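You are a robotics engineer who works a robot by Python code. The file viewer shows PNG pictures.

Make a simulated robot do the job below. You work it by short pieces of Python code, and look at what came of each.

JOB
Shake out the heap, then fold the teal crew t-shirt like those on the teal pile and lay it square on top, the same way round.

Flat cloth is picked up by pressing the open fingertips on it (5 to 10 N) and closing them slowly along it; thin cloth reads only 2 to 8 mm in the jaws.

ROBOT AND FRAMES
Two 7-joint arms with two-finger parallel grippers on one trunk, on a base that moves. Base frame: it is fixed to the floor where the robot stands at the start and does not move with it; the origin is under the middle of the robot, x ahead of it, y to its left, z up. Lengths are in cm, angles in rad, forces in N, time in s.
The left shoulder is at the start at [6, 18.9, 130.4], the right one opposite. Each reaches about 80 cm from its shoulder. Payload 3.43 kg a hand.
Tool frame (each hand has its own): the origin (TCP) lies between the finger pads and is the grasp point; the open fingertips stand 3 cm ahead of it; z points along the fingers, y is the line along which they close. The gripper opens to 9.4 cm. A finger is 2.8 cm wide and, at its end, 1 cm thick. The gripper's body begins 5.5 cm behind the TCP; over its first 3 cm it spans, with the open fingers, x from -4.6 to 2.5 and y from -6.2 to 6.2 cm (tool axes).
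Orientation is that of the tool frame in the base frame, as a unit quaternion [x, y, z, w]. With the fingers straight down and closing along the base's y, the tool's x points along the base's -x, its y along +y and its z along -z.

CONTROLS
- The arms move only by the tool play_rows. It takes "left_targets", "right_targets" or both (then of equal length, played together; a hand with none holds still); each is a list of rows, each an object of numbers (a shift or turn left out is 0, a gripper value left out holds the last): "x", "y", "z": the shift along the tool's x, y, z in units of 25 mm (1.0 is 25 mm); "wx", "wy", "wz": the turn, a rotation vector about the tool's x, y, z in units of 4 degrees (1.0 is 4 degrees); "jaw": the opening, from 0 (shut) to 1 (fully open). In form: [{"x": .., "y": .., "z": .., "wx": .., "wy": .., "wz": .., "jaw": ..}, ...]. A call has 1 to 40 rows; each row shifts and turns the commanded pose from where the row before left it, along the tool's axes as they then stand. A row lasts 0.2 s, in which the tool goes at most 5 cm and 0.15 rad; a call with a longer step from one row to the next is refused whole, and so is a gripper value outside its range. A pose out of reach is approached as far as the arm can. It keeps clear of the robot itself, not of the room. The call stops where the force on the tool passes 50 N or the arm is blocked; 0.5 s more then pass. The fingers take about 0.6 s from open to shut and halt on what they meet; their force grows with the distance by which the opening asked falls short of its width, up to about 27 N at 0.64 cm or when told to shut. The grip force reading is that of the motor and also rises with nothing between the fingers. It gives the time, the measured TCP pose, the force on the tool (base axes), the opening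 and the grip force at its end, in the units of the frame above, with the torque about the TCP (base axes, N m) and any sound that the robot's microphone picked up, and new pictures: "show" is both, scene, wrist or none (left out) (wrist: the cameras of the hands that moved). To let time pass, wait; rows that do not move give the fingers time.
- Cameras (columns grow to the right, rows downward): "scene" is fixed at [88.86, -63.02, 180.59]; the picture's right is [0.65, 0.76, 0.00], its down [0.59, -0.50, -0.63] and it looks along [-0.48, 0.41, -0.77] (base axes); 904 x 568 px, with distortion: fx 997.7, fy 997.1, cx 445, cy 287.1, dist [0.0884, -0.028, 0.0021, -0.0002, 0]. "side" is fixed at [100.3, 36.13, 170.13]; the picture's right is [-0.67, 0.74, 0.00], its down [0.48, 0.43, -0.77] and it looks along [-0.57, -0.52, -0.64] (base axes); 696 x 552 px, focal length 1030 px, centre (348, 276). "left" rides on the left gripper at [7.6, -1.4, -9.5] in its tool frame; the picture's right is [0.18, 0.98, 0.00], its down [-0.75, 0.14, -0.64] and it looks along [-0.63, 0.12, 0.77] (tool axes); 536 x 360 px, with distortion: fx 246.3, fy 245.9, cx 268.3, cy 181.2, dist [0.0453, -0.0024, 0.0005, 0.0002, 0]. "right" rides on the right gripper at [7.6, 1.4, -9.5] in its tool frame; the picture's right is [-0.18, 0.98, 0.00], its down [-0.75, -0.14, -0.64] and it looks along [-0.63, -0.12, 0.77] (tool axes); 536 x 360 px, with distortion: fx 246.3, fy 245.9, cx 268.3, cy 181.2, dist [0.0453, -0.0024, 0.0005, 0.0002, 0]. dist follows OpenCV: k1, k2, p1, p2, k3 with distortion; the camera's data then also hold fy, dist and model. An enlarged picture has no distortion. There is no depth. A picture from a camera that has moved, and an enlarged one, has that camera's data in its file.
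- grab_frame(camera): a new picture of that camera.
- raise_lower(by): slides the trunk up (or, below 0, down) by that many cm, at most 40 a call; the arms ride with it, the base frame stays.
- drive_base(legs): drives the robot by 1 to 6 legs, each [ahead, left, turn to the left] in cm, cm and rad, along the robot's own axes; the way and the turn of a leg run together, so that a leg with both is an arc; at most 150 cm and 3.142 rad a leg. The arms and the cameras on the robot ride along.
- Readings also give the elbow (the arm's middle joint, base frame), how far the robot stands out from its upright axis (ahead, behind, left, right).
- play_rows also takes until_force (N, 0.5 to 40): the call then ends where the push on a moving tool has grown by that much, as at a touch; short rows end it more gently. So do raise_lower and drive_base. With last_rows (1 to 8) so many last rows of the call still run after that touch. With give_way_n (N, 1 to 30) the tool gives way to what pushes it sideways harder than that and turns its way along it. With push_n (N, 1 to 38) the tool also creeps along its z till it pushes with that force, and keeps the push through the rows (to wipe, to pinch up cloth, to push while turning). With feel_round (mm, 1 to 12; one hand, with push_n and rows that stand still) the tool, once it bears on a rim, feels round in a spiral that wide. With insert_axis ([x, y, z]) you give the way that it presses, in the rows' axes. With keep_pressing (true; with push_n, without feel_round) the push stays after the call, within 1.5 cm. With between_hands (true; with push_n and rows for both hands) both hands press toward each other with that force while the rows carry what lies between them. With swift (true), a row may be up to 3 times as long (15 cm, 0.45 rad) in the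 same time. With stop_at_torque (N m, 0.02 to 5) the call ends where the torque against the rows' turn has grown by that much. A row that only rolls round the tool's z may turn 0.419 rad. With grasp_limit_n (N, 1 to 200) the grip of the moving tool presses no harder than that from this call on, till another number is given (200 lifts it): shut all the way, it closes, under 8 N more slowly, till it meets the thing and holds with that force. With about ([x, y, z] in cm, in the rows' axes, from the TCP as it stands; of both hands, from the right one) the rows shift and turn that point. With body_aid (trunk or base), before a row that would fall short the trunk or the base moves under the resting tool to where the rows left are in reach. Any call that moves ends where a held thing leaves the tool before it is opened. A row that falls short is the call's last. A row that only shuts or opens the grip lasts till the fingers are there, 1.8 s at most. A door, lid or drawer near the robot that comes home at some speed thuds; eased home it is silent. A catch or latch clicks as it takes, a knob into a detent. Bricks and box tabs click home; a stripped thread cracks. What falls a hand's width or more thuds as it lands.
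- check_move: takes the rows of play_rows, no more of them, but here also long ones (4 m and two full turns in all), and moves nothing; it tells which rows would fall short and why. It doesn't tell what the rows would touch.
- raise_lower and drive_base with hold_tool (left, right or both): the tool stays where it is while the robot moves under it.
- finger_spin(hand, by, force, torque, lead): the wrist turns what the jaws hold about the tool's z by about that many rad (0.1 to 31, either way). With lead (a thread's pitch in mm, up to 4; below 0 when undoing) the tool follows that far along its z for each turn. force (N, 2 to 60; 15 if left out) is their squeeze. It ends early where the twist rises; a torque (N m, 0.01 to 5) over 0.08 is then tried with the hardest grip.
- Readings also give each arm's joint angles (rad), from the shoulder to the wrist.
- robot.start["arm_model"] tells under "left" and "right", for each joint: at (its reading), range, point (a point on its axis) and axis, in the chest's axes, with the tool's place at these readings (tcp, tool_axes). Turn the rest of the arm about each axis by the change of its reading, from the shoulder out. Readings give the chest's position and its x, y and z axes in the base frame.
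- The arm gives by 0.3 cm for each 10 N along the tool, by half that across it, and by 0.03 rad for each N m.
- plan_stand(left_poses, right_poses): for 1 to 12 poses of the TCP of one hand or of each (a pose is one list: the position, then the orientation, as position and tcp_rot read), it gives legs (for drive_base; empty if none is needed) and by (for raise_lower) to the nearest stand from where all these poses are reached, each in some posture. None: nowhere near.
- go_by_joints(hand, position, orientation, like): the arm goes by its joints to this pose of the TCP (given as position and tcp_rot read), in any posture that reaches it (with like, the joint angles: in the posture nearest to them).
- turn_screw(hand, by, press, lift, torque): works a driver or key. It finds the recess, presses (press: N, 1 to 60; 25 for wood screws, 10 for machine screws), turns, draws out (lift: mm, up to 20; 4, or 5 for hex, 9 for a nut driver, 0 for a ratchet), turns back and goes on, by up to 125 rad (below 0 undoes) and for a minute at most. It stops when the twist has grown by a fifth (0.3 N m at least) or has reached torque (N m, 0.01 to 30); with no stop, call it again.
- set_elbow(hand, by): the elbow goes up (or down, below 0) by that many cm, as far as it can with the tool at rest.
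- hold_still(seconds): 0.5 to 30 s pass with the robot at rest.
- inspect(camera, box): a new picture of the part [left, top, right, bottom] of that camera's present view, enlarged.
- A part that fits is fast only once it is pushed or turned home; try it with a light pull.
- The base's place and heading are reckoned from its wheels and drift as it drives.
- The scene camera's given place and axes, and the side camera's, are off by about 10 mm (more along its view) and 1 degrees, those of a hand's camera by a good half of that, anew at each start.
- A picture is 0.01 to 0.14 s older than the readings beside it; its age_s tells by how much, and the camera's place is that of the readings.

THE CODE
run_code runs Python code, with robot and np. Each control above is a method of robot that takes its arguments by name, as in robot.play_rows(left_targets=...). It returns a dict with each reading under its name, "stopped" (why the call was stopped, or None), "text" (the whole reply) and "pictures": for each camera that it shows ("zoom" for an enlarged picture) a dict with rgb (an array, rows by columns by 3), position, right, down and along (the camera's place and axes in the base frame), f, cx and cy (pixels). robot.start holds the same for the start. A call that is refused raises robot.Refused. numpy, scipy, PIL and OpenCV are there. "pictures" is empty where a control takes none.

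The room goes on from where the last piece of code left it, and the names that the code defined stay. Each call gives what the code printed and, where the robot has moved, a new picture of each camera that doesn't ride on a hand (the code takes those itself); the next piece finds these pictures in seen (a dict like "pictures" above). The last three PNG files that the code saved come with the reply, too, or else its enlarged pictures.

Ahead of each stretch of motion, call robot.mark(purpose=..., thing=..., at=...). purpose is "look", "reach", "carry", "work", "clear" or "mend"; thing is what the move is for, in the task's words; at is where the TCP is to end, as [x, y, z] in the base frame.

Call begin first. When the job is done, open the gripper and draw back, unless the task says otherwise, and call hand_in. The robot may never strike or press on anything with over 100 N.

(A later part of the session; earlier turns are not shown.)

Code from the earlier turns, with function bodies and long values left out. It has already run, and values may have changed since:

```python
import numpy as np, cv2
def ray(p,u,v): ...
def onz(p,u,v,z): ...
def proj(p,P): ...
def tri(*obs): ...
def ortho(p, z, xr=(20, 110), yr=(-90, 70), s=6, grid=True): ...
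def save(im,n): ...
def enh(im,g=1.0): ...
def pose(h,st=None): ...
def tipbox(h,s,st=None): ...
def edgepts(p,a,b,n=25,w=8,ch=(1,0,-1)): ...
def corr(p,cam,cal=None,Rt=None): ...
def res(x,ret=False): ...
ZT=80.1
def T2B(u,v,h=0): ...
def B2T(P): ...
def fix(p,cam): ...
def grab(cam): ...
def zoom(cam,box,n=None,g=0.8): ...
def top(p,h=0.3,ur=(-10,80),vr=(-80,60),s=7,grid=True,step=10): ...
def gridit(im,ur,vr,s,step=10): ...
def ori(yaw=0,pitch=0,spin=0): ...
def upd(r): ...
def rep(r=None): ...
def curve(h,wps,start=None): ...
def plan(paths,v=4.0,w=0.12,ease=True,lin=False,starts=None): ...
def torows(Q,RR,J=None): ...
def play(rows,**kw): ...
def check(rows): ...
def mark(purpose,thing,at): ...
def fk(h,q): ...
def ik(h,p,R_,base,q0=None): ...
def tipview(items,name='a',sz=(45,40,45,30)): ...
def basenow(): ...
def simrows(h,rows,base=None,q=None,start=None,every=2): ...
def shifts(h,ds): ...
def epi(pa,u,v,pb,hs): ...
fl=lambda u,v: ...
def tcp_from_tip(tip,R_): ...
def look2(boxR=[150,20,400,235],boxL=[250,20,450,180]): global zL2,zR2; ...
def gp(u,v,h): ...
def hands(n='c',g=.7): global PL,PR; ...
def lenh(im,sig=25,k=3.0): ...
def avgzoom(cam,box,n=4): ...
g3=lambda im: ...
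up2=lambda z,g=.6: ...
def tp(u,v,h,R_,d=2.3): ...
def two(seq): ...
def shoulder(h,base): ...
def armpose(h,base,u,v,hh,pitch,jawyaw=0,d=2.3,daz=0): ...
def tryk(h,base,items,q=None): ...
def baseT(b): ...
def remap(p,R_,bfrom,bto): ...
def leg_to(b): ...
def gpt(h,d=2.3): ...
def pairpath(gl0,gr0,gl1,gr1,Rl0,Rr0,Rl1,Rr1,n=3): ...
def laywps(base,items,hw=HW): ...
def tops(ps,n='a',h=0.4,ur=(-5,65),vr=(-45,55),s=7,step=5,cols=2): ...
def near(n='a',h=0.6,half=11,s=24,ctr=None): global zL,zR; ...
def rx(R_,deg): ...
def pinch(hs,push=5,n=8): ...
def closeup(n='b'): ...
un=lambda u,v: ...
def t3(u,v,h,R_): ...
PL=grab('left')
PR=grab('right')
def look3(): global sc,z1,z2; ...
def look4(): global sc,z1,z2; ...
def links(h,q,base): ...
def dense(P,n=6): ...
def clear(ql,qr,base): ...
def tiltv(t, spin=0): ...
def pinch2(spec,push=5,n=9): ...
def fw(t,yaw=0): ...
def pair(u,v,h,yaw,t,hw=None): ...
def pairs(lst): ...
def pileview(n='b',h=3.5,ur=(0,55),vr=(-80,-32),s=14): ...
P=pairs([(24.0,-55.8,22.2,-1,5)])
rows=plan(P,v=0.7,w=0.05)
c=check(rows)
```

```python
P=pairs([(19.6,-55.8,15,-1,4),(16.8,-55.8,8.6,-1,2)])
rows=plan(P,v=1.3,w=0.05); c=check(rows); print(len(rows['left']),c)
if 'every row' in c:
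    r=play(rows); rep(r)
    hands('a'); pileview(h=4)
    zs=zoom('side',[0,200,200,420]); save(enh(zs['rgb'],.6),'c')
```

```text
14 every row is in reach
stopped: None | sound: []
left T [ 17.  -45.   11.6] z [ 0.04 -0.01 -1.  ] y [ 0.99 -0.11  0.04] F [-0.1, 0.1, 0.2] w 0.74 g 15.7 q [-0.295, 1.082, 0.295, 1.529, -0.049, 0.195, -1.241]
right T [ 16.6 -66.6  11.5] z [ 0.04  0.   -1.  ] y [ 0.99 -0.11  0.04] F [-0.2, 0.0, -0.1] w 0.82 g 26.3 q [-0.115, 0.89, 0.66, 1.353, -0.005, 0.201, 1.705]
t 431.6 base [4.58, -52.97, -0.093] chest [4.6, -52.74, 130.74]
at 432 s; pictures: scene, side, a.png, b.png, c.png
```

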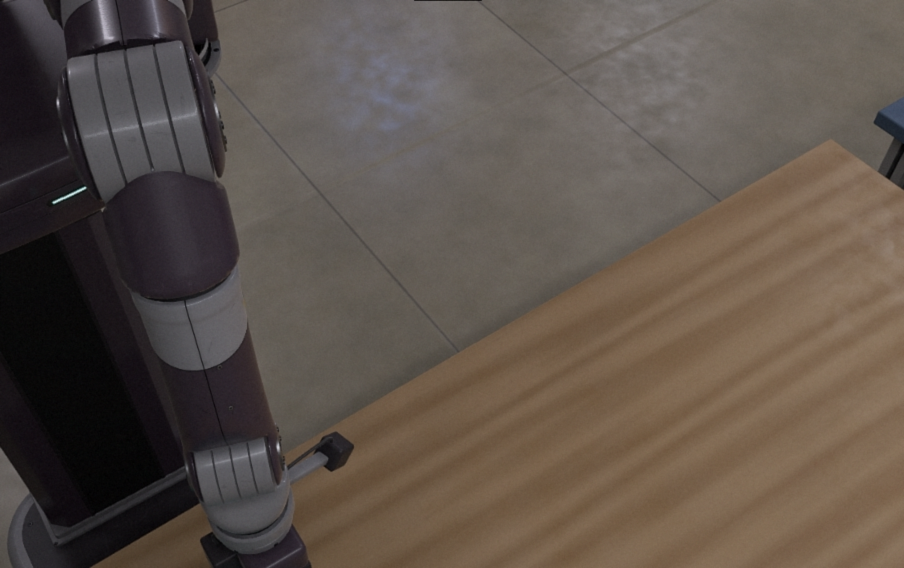

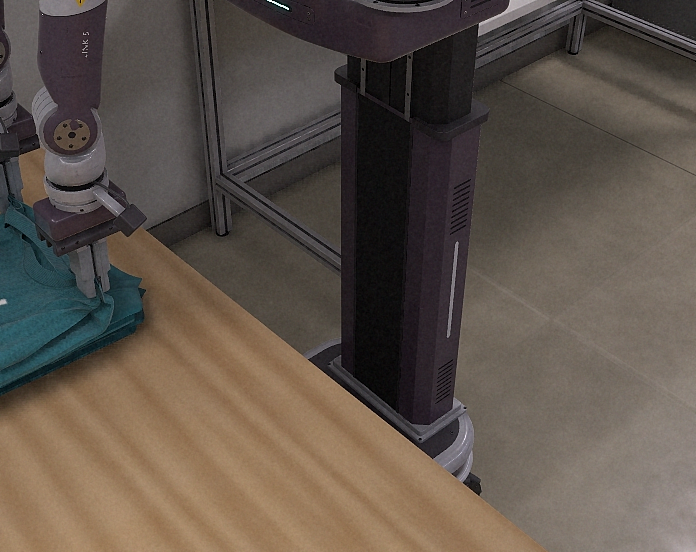

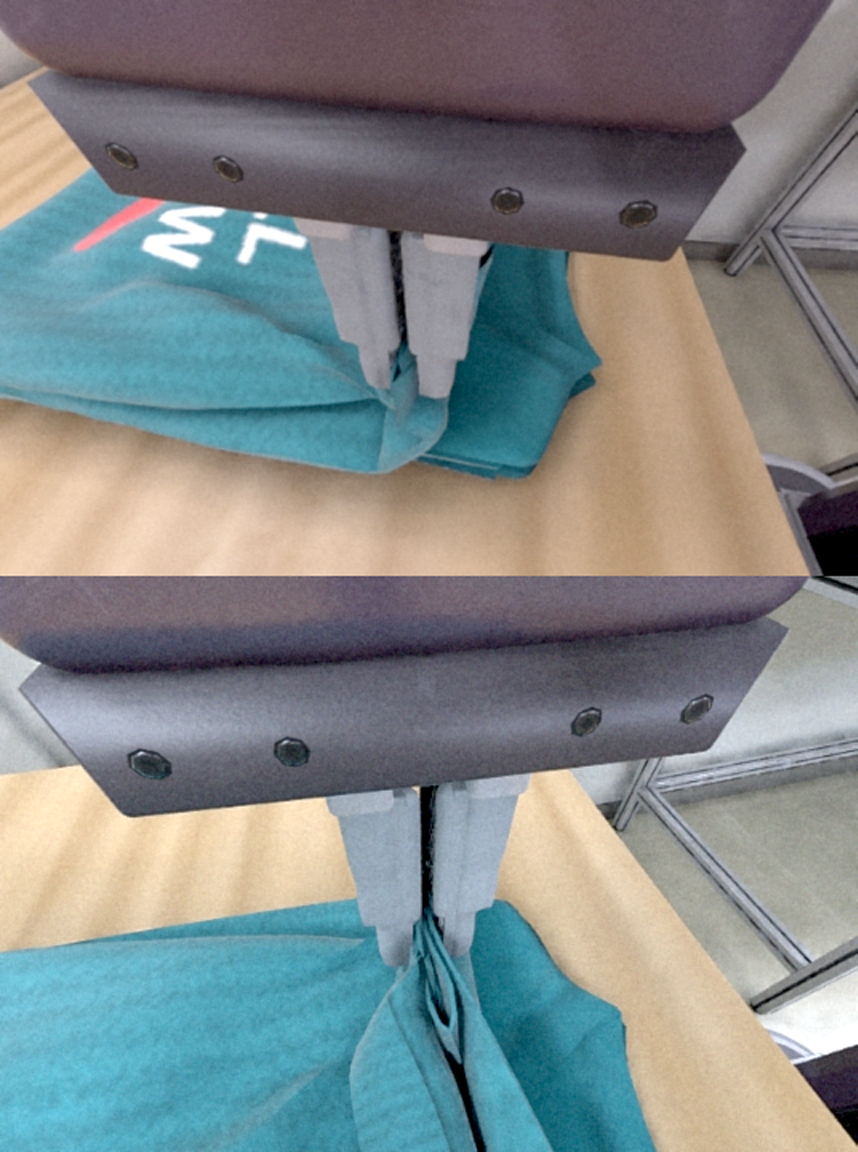

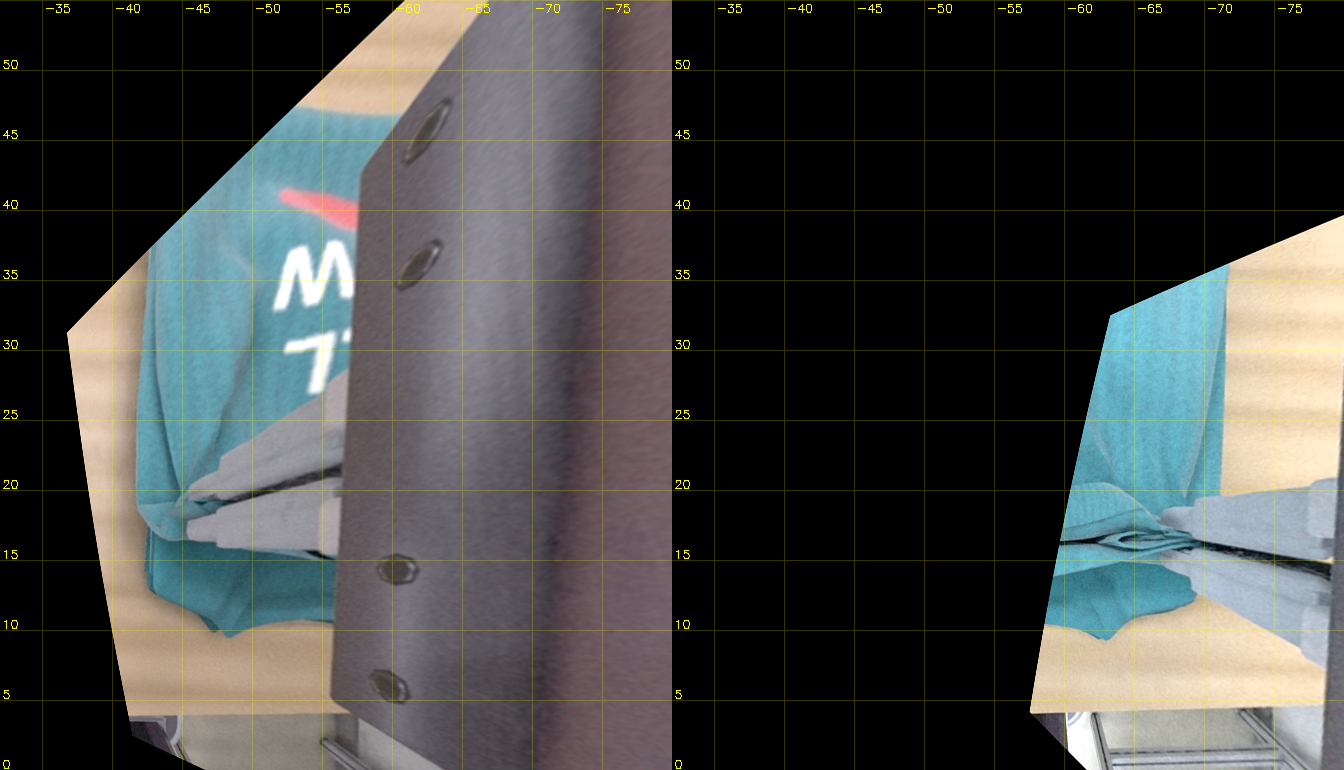

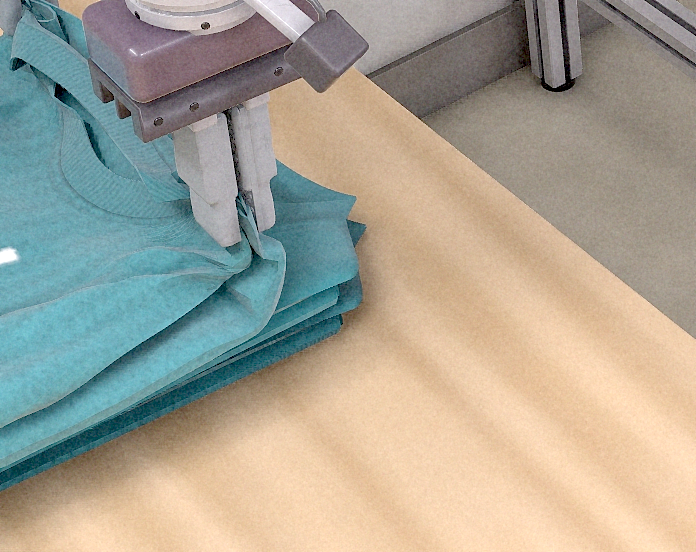

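```python
def rp(x,y): return 535-x/1.6,359-(y%576)/1.6
for nm,a,b in (('pile neck pt top',(zs,355,196),(PL,)+rp(601,365)),('pile neck pt low',(zs,367,223),(PL,)+rp(595,382)),('pile shoulder corner',(zs,359,278),(PL,)+rp(533,465)),('L corner',(zs,18,258),(PL,)+rp(243,265))):
    X,e=tri(a,b); print(nm,B2T(X).round(1),e)
scc=grab('scene'); sdc=grab('side')
tipview([('side','left',1)],'a')
zr=zoom('right',[150,0,400,160]); save(cv2.resize(enh(zr['rgb'][::-1,::-1],.7),None,fx=1.8,fy=1.8,interpolation=cv2.INTER_CUBIC),'b')
z=zoom('side',[0,190,110,300]); save(enh(z['rgb'],.6),'c')
```

```text
pile neck pt top [  8.5 -48.7   2.6] [0.62, 0.62]
pile neck pt low [  8.  -48.9   0.3] [0.73, 0.73]
pile shoulder corner [ 11.9 -43.2   2.7] [0.62, 0.62]
L corner [ 25.8 -48.1   9. ] [0.16, 0.16]
side left 1 [[336.0, 263.0], [431.0, 352.0], [373.0, 378.0], [279.0, 288.0]] 7966
at 432 s; pictures: a.png, b.png, c.png
```

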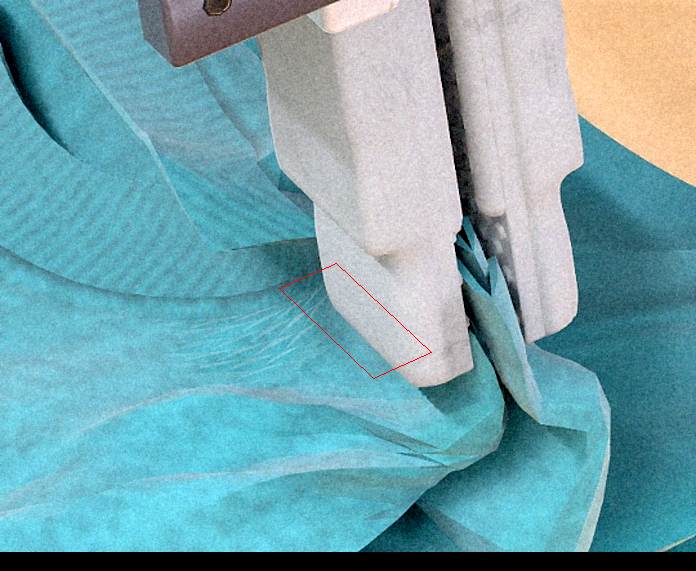

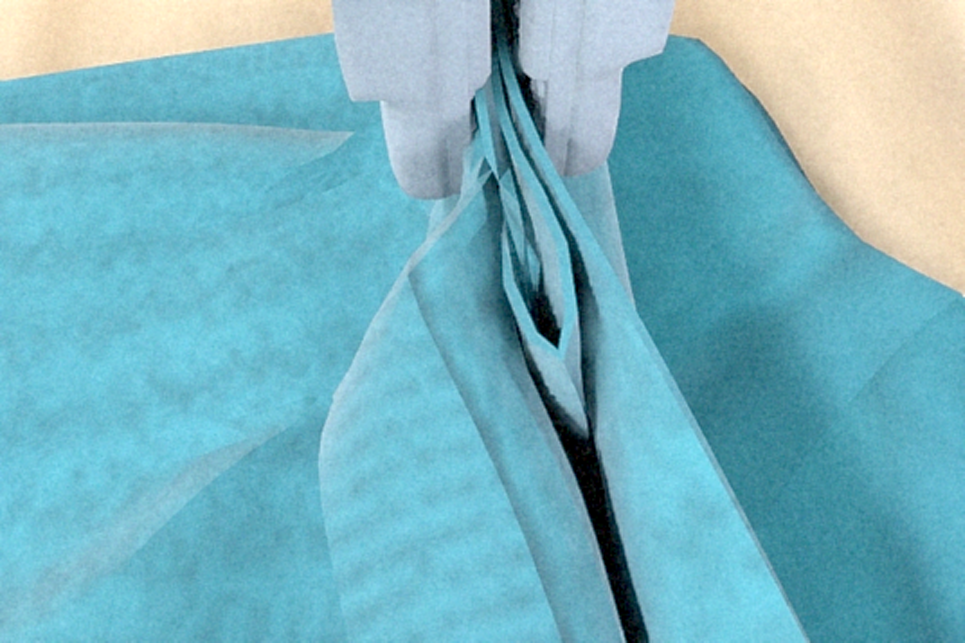

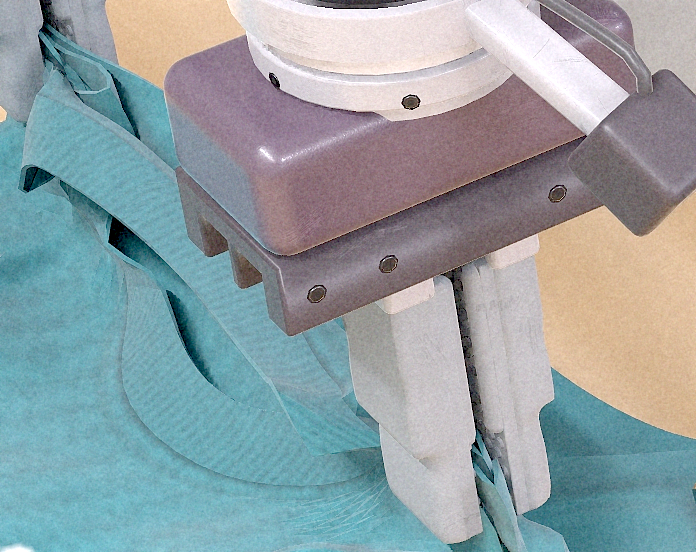

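```python
def pj(u,v,h,yaw,t,j,hw=None): a,b=pair(u,v,h,yaw,t,hw); return a+(j,),b+(j,)
def pjs(lst):
    w=[pj(*x) for x in lst]; return {'left':[a for a,b in w],'right':[b for a,b in w]}
P=pjs([(15.9,-55.8,6.6,-1,1,0.0),(15.7,-55.8,5.5,-1,0,0.0)])
rows=plan(P,v=0.7,w=0.05); c=check(rows); print(len(rows['left']),c)
if 'every row' in c:
    r=play(rows,until_force=3); rep(r)
    h0=B2T(gpt('left',3.0))[2]
    P=pjs([(15.3,-55.8,h0,-1,0,0.18),(13.6,-55.8,h0,-1,0,0.55)])
    rows=plan(P,v=0.5,w=0.05); c=check(rows); print(len(rows['left']),c)
    if 'every row' in c:
        mark('work','teal crew t-shirt: let the collar end lie flat',P['left'][-1][0]); r=play(rows); rep(r)
    hands('a'); pileview(h=4.5)
    zs=zoom('side',[0,200,200,420]); save(enh(zs['rgb'],.6),'c')
```

```text
7 every row is in reach
stopped: stopped in row 7 (right hand): the force on the tool changed by as much as was asked; the commanded pose now lies on the row's line, as far along as the tool got | sound: []
left T [ 16.  -44.9   9.2] z [ 0.01 -0.   -1.  ] y [ 0.99 -0.1   0.01] F [-0.1, -0.4, 1.7] w 0.78 g 16.7 q [-0.297, 1.148, 0.302, 1.487, 0.0, 0.195, -1.286]
right T [ 15.6 -66.7   9.3] z [ 0.01 -0.   -1.  ] y [ 0.99 -0.1   0.01] F [-0.3, 0.5, 2.4] w 0.82 g 25.8 q [-0.119, 0.958, 0.658, 1.311, -0.014, 0.209, 1.714]
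t 433.8 base [4.58, -52.97, -0.093] chest [4.58, -52.73, 130.74]
6 every row is in reach
stopped: None | sound: []
left T [ 13.7 -45.    9.3] z [-0.    0.01 -1.  ] y [ 0.99 -0.11 -0.  ] F [0.2, -0.4, 0.2] w 5.19 g 0.0 q [-0.319, 1.114, 0.337, 1.546, -0.033, 0.15, -1.237]
right T [ 13.3 -66.6   9.3] z [-0.01  0.   -1.  ] y [ 0.99 -0.11 -0.01] F [-0.5, 0.1, 0.0] w 5.15 g 0.0 q [-0.122, 0.916, 0.702, 1.374, 0.028, 0.152, 1.686]
t 435.6 base [4.58, -52.97, -0.093] chest [4.6, -52.74, 130.75]
at 436 s; pictures: scene, side, a.png, b.png, c.png
```

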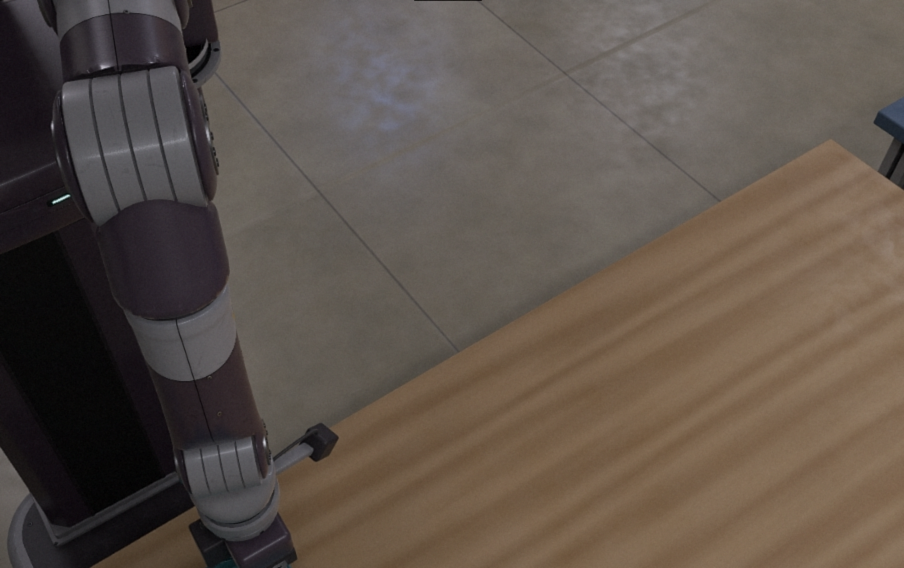

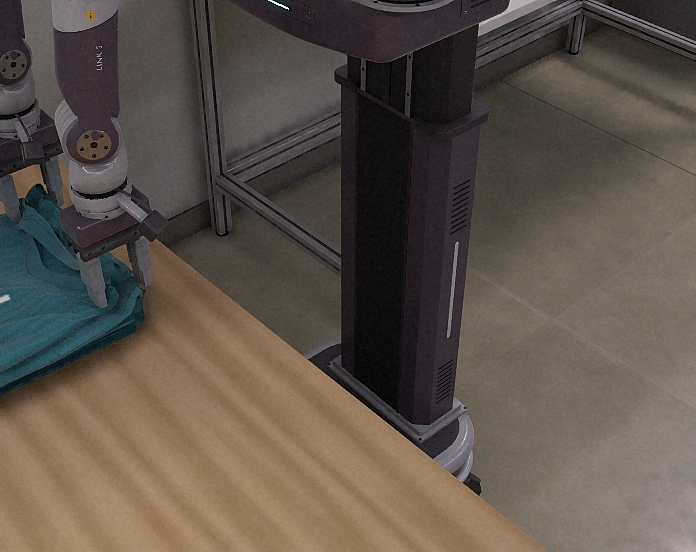

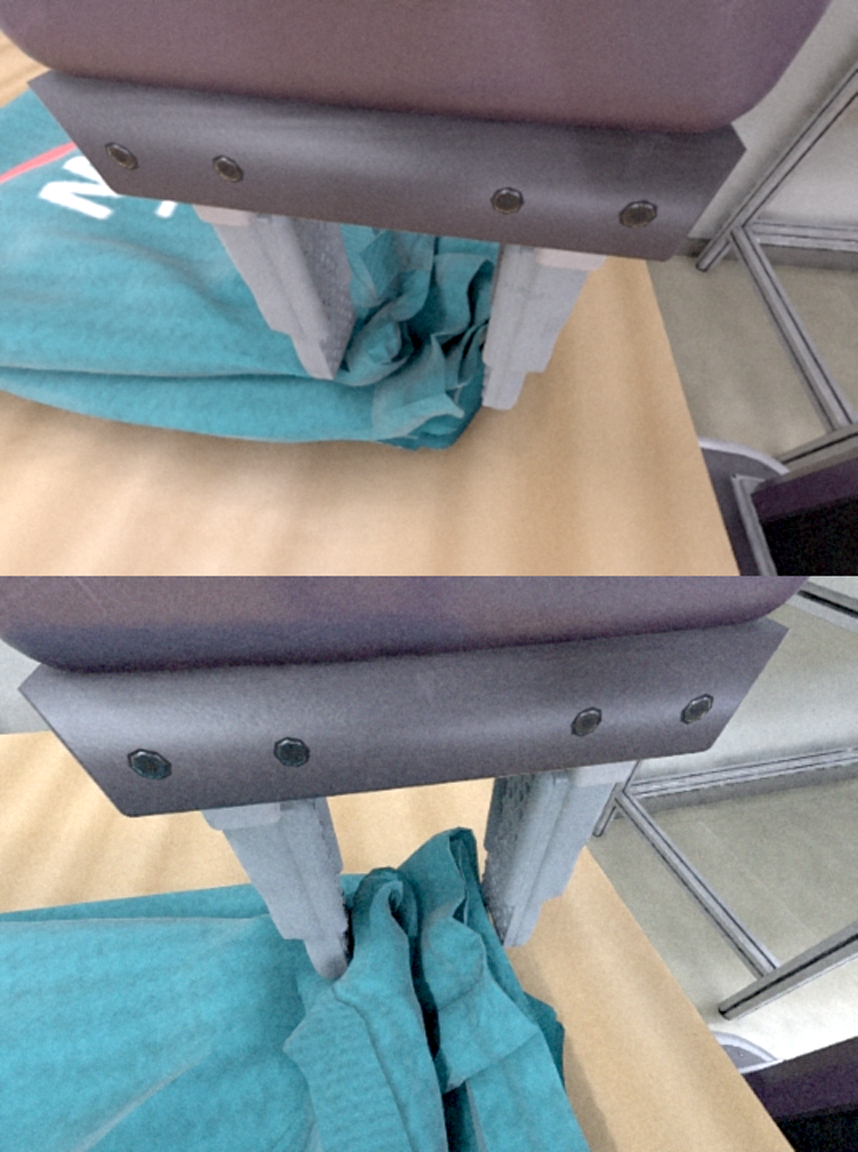

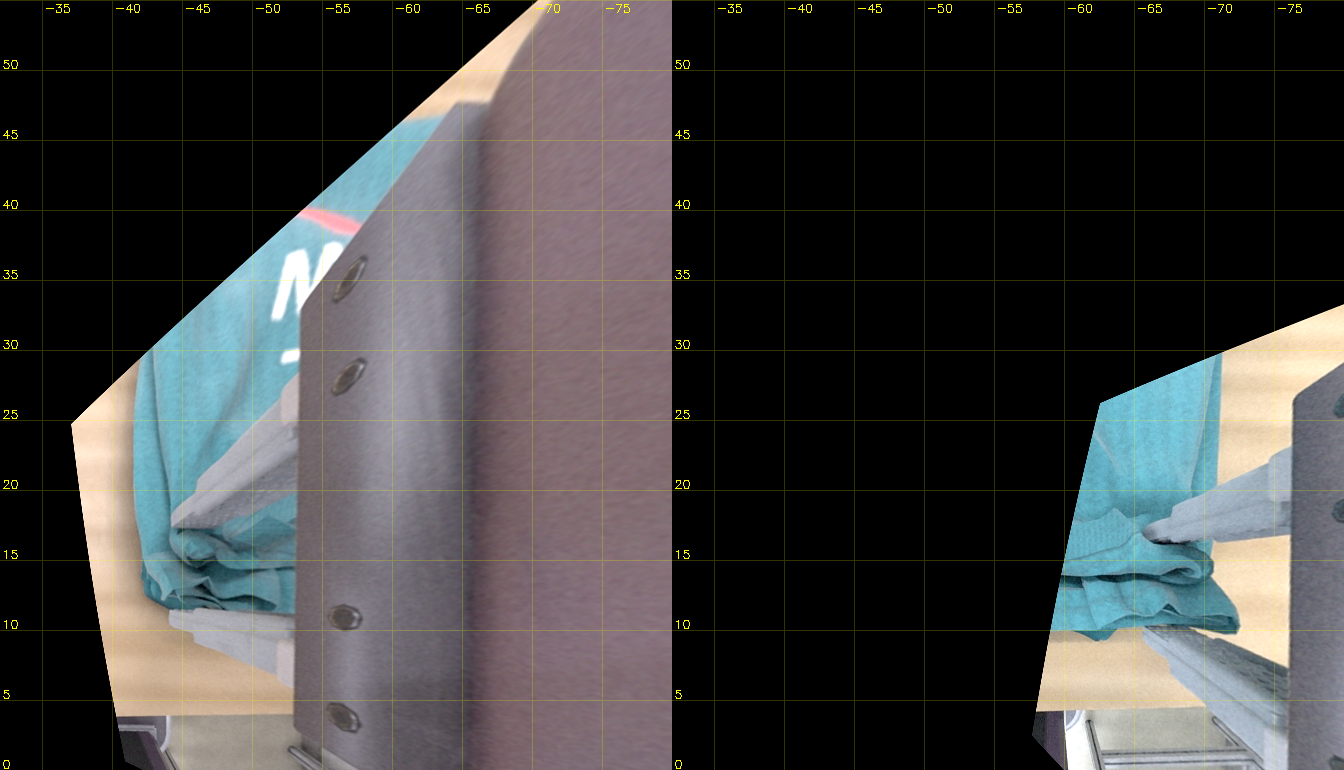

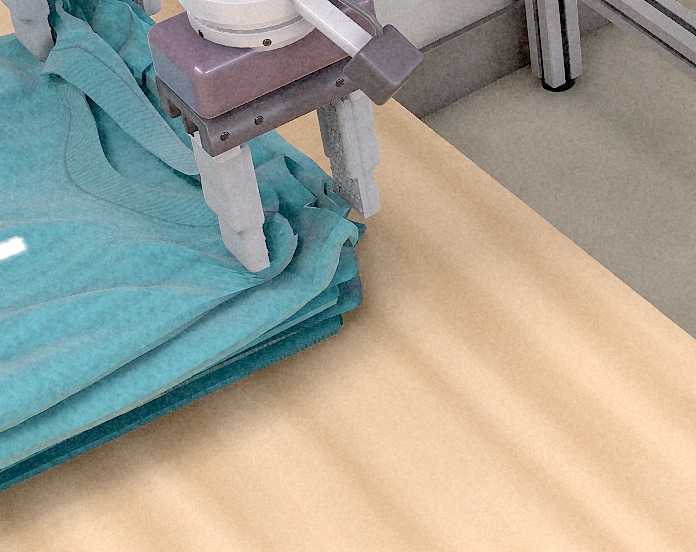

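```python
z2=zoom('right',[160,0,400,170]); z3=zoom('left',[180,60,400,230])
save(np.vstack([cv2.resize(enh(z['rgb'][::-1,::-1],.7),None,fx=1.9,fy=1.9,interpolation=cv2.INTER_CUBIC) for z in (z3,z2)]),'a')
z=zoom('side',[0,175,110,290]); z4=zoom('side',[55,235,165,335]); save(np.hstack([enh(z['rgb'],.6),enh(z4['rgb'],.6)]),'c')
```

```text
at 436 s; pictures: a.png, c.png
```

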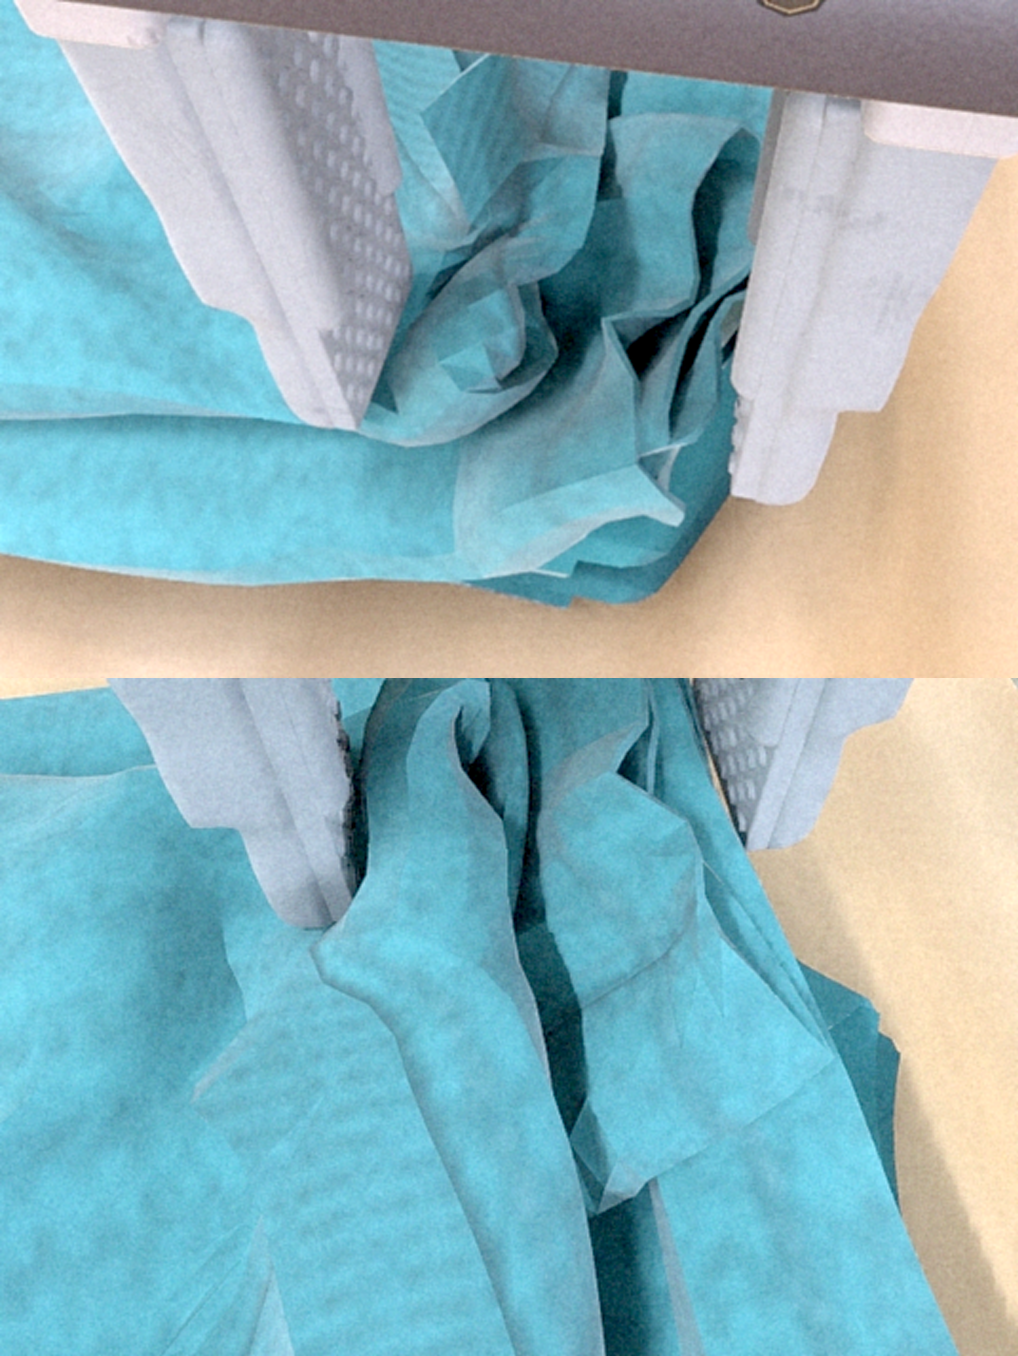

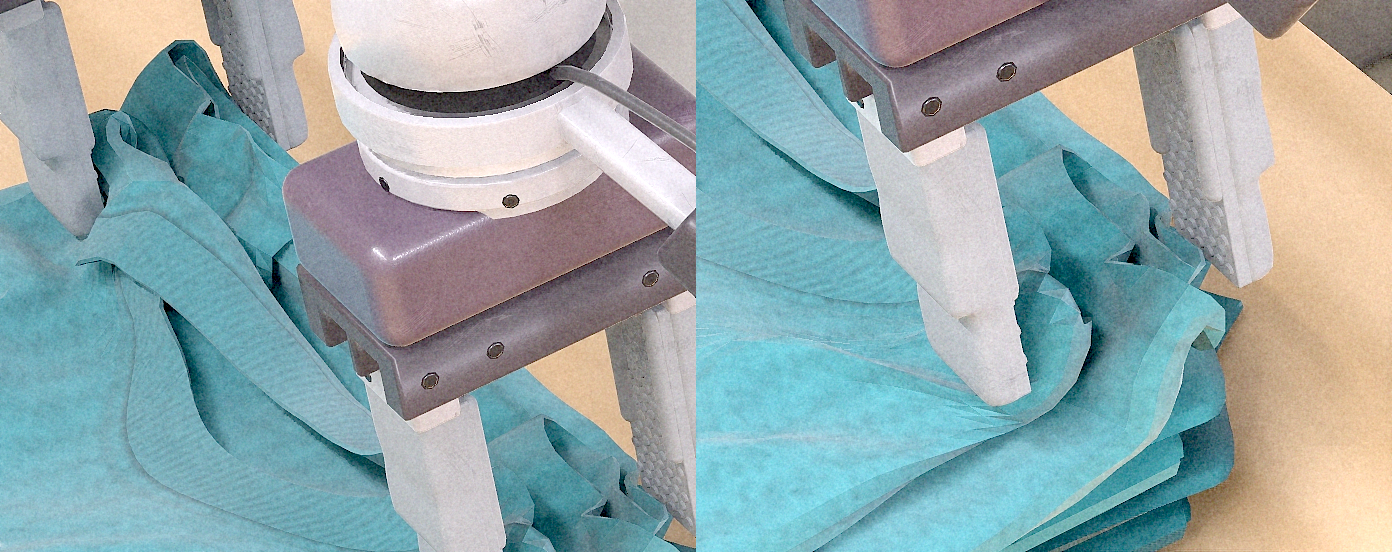

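```python
def of(uo,v,ho,t,w,hw=None,yaw=-1):
    a=np.radians(t); return (uo-w/2*np.cos(a),v,ho-w/2*np.sin(a),yaw,t,w/9.4,hw)
P=pjs([of(15.0,-55.8,6.7,-8,5.2,10.6),of(12.6,-55.8,7.2,-15,5.2,10.3)])
rows=plan(P,v=0.6,w=0.05); c=check(rows); print(len(rows['left']),c)
def lookc():
    hands('a'); 
    z2=zoom('right',[160,0,400,170]); z3=zoom('left',[160,50,400,230])
    save(np.vstack([cv2.resize(enh(z['rgb'][::-1,::-1],.7),None,fx=1.9,fy=1.9,interpolation=cv2.INTER_CUBIC) for z in (z3,z2)]),'b')
    zs=zoom('side',[0,170,200,400]); save(enh(zs['rgb'],.6),'c')
    return z3,z2,zs
if 'every row' in c:
    mark('work','teal crew t-shirt: turn the collar back flat',pj(*of(9.5,-55.8,6.5,-15,5.2))[0][0]); r=play(rows,until_force=3); rep(r)
    z3,z2,zs=lookc()
```

```text
8 every row is in reach
stopped: None | sound: []
left T [ 11.  -45.5  10.8] z [-0.26  0.03 -0.96] y [ 0.96 -0.1  -0.26] F [-0.1, -0.2, 0.0] w 5.19 g 0.0 q [-0.307, 1.145, 0.276, 1.489, 0.169, 0.49, -1.436]
right T [ 10.7 -66.1  10.8] z [-0.26  0.03 -0.97] y [ 0.96 -0.1  -0.26] F [-0.3, 0.2, -0.6] w 5.15 g 0.1 q [-0.127, 0.962, 0.611, 1.342, 0.077, 0.485, 1.635]
t 437.9 base [4.58, -52.97, -0.093] chest [4.6, -52.74, 130.74]
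at 438 s; pictures: scene, side, a.png, b.png, c.png
```

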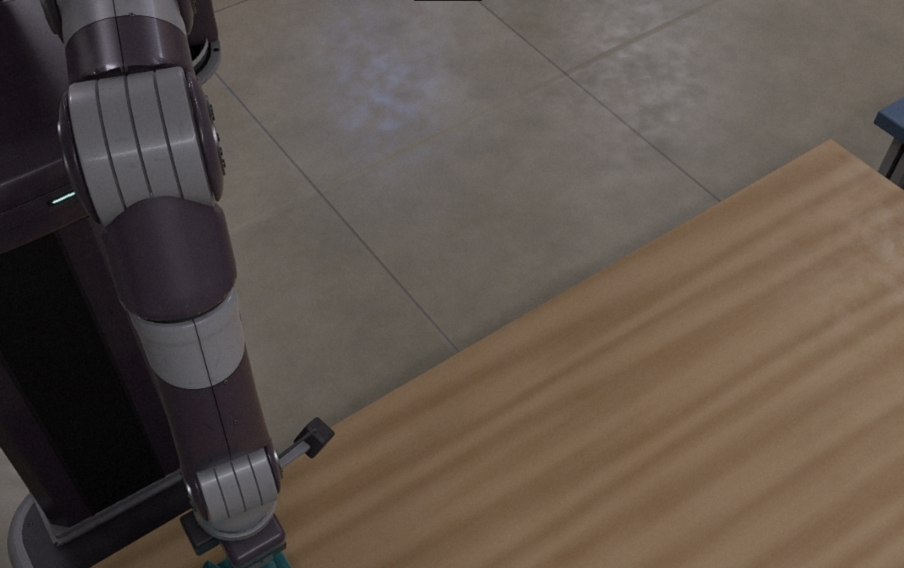

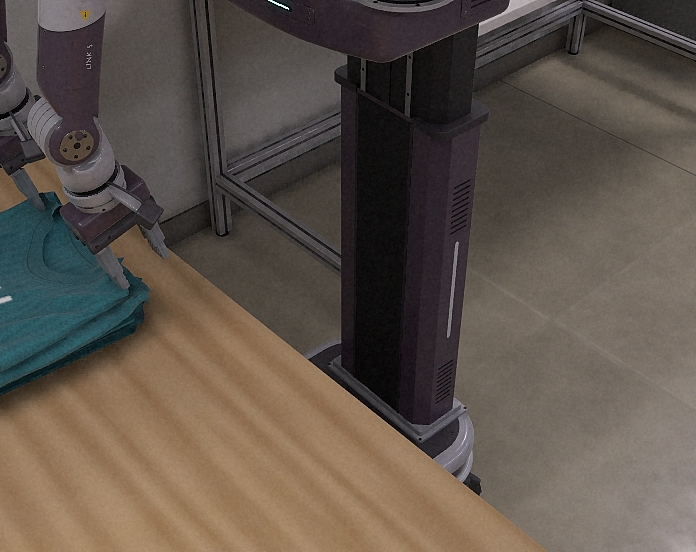

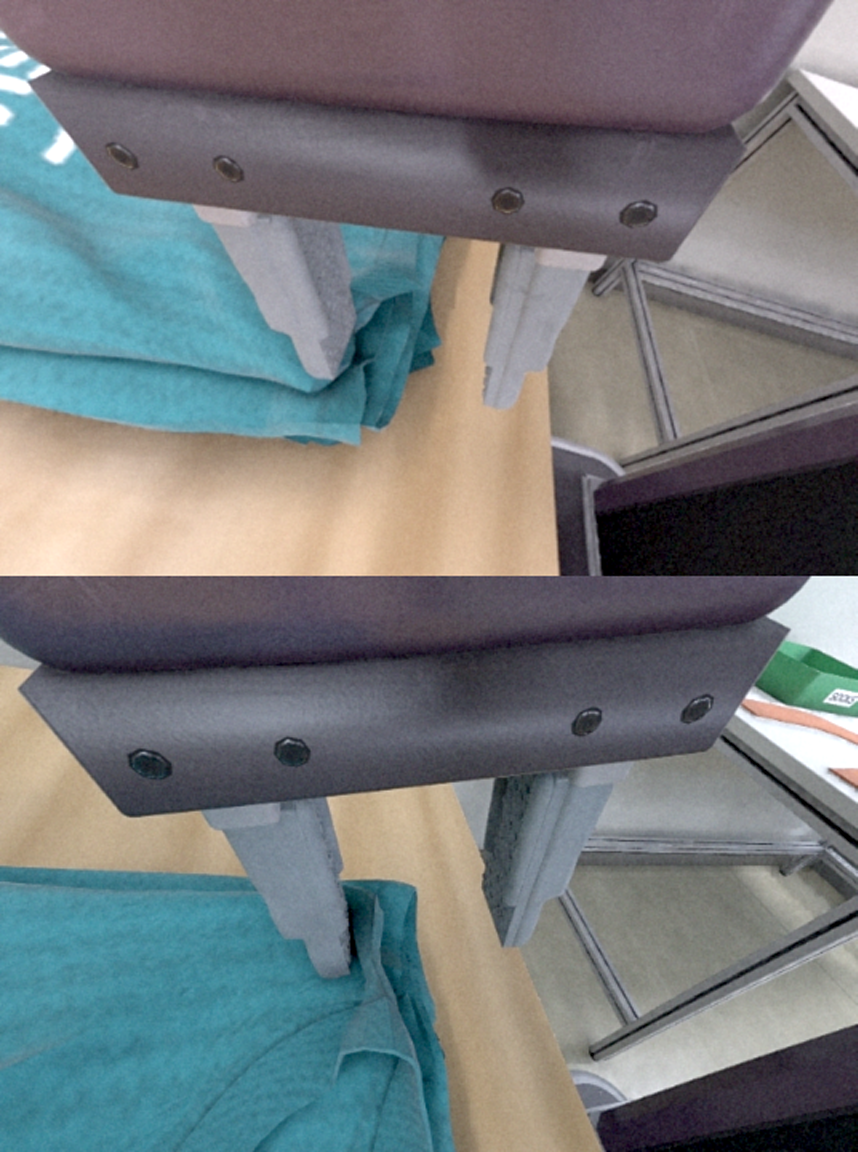

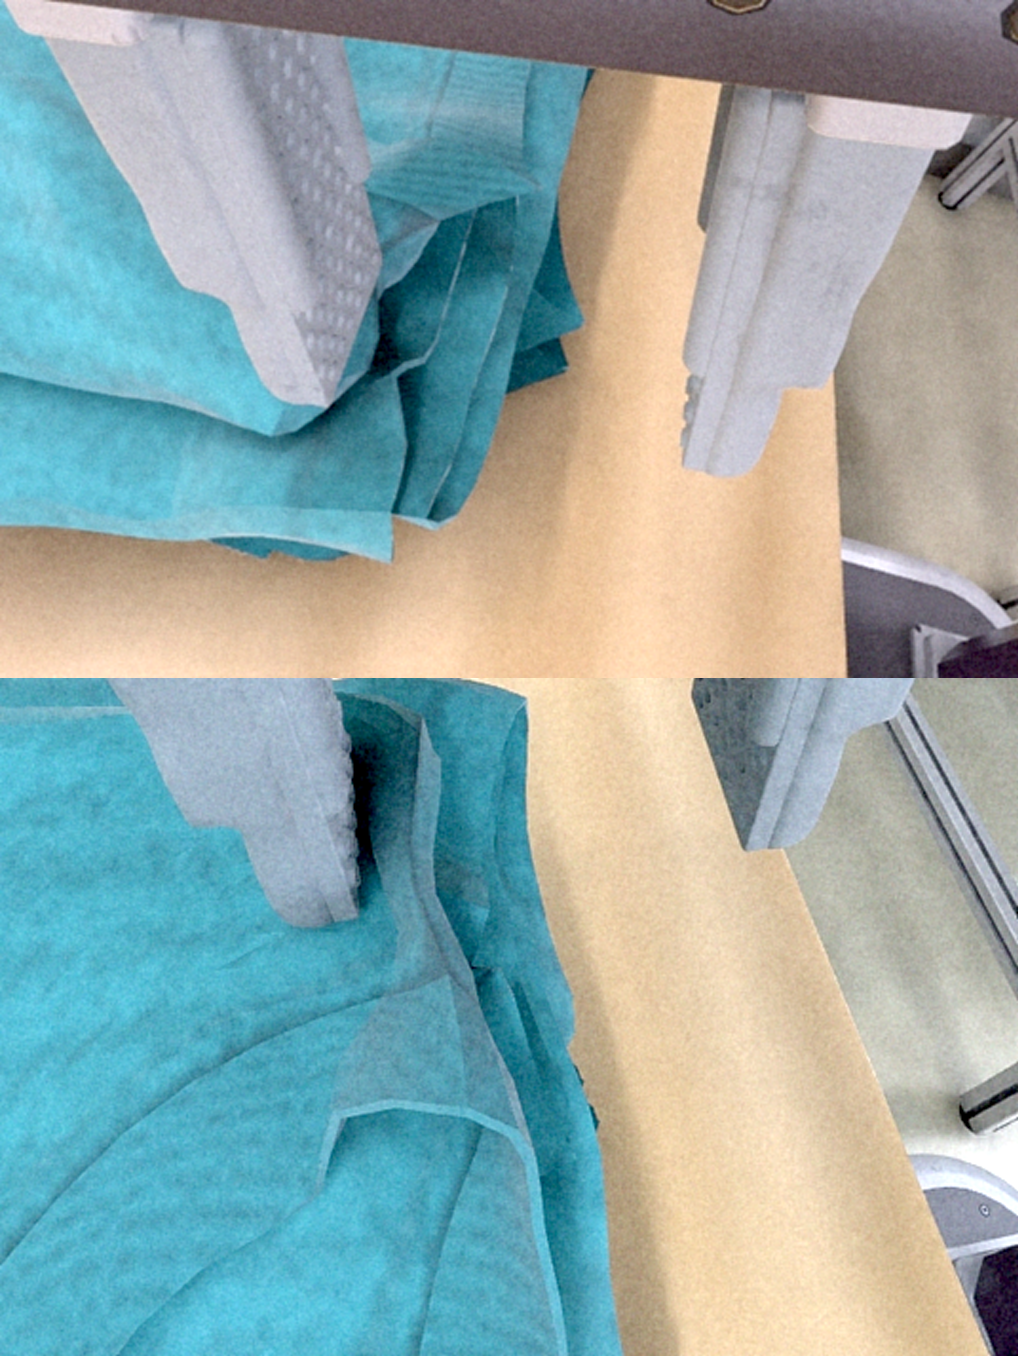

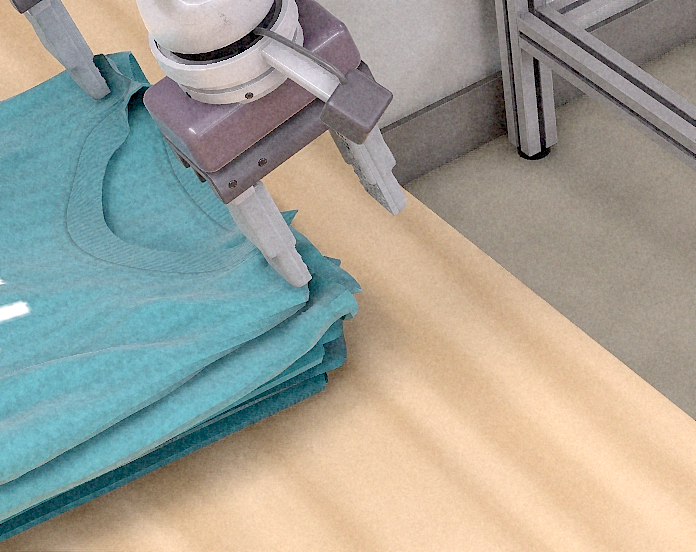

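```python
z5=zoom('side',[10,175,70,235]); save(enh(z5['rgb'],.6),'c')
def rz(z,x,y,k=1.9): H,W=z['rgb'].shape[:2]; return z,W-1-x/k,H-1-(y%678)/k
print(proj(z5,tipbox('right',1)).round(0))
for nm,a in (('front corner',rz(z2,335,1110)),('back corner',rz(z2,525,1140)),('seam',rz(z2,455,975)),('shoulder',rz(z2,420,715)),('hem corner',rz(z2,527,700))):
    print(nm,[B2T(onz(*a,ZT+hh)).round(1).tolist() for hh in (5,6,7,8,9)],[proj(z5,onz(*a,ZT+hh)[None]).round(0).tolist() for hh in (6,8)])
for nm,a in (('L neck',rz(z3,540,185)),('L shoulder',rz(z3,275,435)),('L hem',rz(z3,392,562)),('L hem2',rz(z3,440,525)),('pile neck',rz(z3,582,328))):
    print(nm,[B2T(onz(*a,ZT+hh)).round(1).tolist() for hh in (3,4,5,6,7)])
```

```text
[[253. 220.]
 [347. 305.]
 [291. 345.]
 [197. 260.]]
front corner [[12.9, -62.6, 5.0], [13.0, -62.3, 6.0], [13.1, -62.1, 7.0], [13.2, -61.8, 8.0], [13.4, -61.5, 9.0]] [[[412.0, 462.0]], [[393.0, 375.0]]]
back corner [[10.3, -61.9, 5.0], [10.6, -61.7, 6.0], [10.9, -61.5, 7.0], [11.2, -61.2, 8.0], [11.5, -61.0, 9.0]] [[[580.0, 416.0]], [[539.0, 336.0]]]
seam [[11.0, -64.3, 5.0], [11.2, -63.9, 6.0], [11.5, -63.5, 7.0], [11.7, -63.1, 8.0], [12.0, -62.7, 9.0]] [[[462.0, 364.0]], [[436.0, 292.0]]]
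shoulder [[11.0, -69.2, 5.0], [11.2, -68.5, 6.0], [11.5, -67.8, 7.0], [11.7, -67.0, 8.0], [12.0, -66.3, 9.0]] [[[304.0, 229.0]], [[300.0, 175.0]]]
hem corner [[8.9, -69.6, 5.0], [9.3, -68.8, 6.0], [9.7, -68.1, 7.0], [10.1, -67.3, 8.0], [10.5, -66.6, 9.0]] [[[409.0, 168.0]], [[391.0, 123.0]]]
L neck [[10.4, -52.3, 3.0], [10.5, -51.5, 4.0], [10.6, -50.7, 5.0], [10.7, -49.9, 6.0], [10.9, -49.1, 7.0]]
L shoulder [[14.2, -44.8, 3.0], [14.1, -44.4, 4.0], [14.0, -44.0, 5.0], [13.9, -43.6, 6.0], [13.8, -43.2, 7.0]]
L hem [[11.5, -43.1, 3.0], [11.5, -42.8, 4.0], [11.6, -42.5, 5.0], [11.6, -42.2, 6.0], [11.7, -42.0, 7.0]]
L hem2 [[10.8, -43.9, 3.0], [10.9, -43.6, 4.0], [11.0, -43.3, 5.0], [11.1, -42.9, 6.0], [11.2, -42.6, 7.0]]
pile neck [[8.8, -48.8, 3.0], [9.0, -48.2, 4.0], [9.2, -47.6, 5.0], [9.4, -47.0, 6.0], [9.6, -46.4, 7.0]]
at 438 s; pictures: c.png
```

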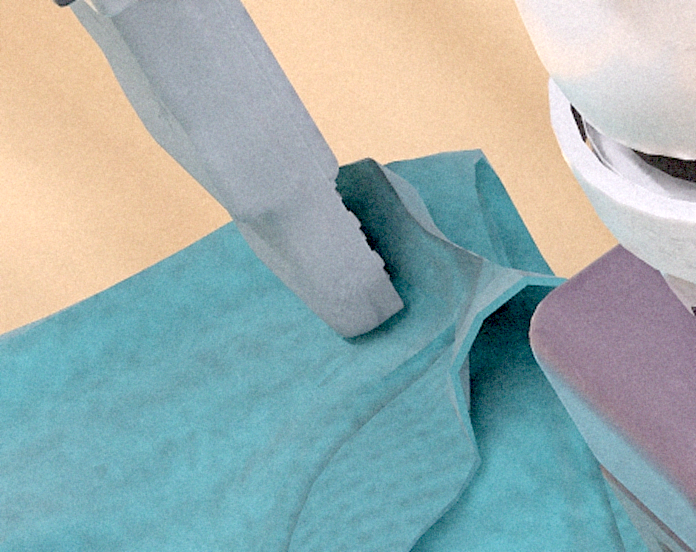

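```python
P=pjs([of(10.8,-55.5,7.1,-15,5.2,9.5),of(8.3,-55.4,6.5,-15,5.2,9.2)])
rows=plan(P,v=0.6,w=0.05); c=check(rows); print(len(rows['left']),c)
if 'every row' in c:
    r=play(rows,until_force=2.5); rep(r)
    z3,z2,zs=lookc()
```

```text
10 every row is in reach
stopped: None | sound: []
left T [  6.8 -46.3  10.1] z [-0.25  0.03 -0.97] y [ 0.96 -0.1  -0.25] F [0.1, -0.1, -0.1] w 5.19 g 0.2 q [-0.365, 1.087, 0.36, 1.595, 0.258, 0.351, -1.473]
right T [  6.4 -64.6  10.1] z [-0.26  0.03 -0.97] y [ 0.96 -0.11 -0.26] F [-0.4, -0.2, 0.0] w 5.15 g 0.1 q [-0.187, 0.904, 0.695, 1.442, 0.148, 0.358, 1.63]
t 440.5 base [4.58, -52.97, -0.093] chest [4.58, -52.73, 130.74]
at 441 s; pictures: scene, side, a.png, b.png, c.png
```

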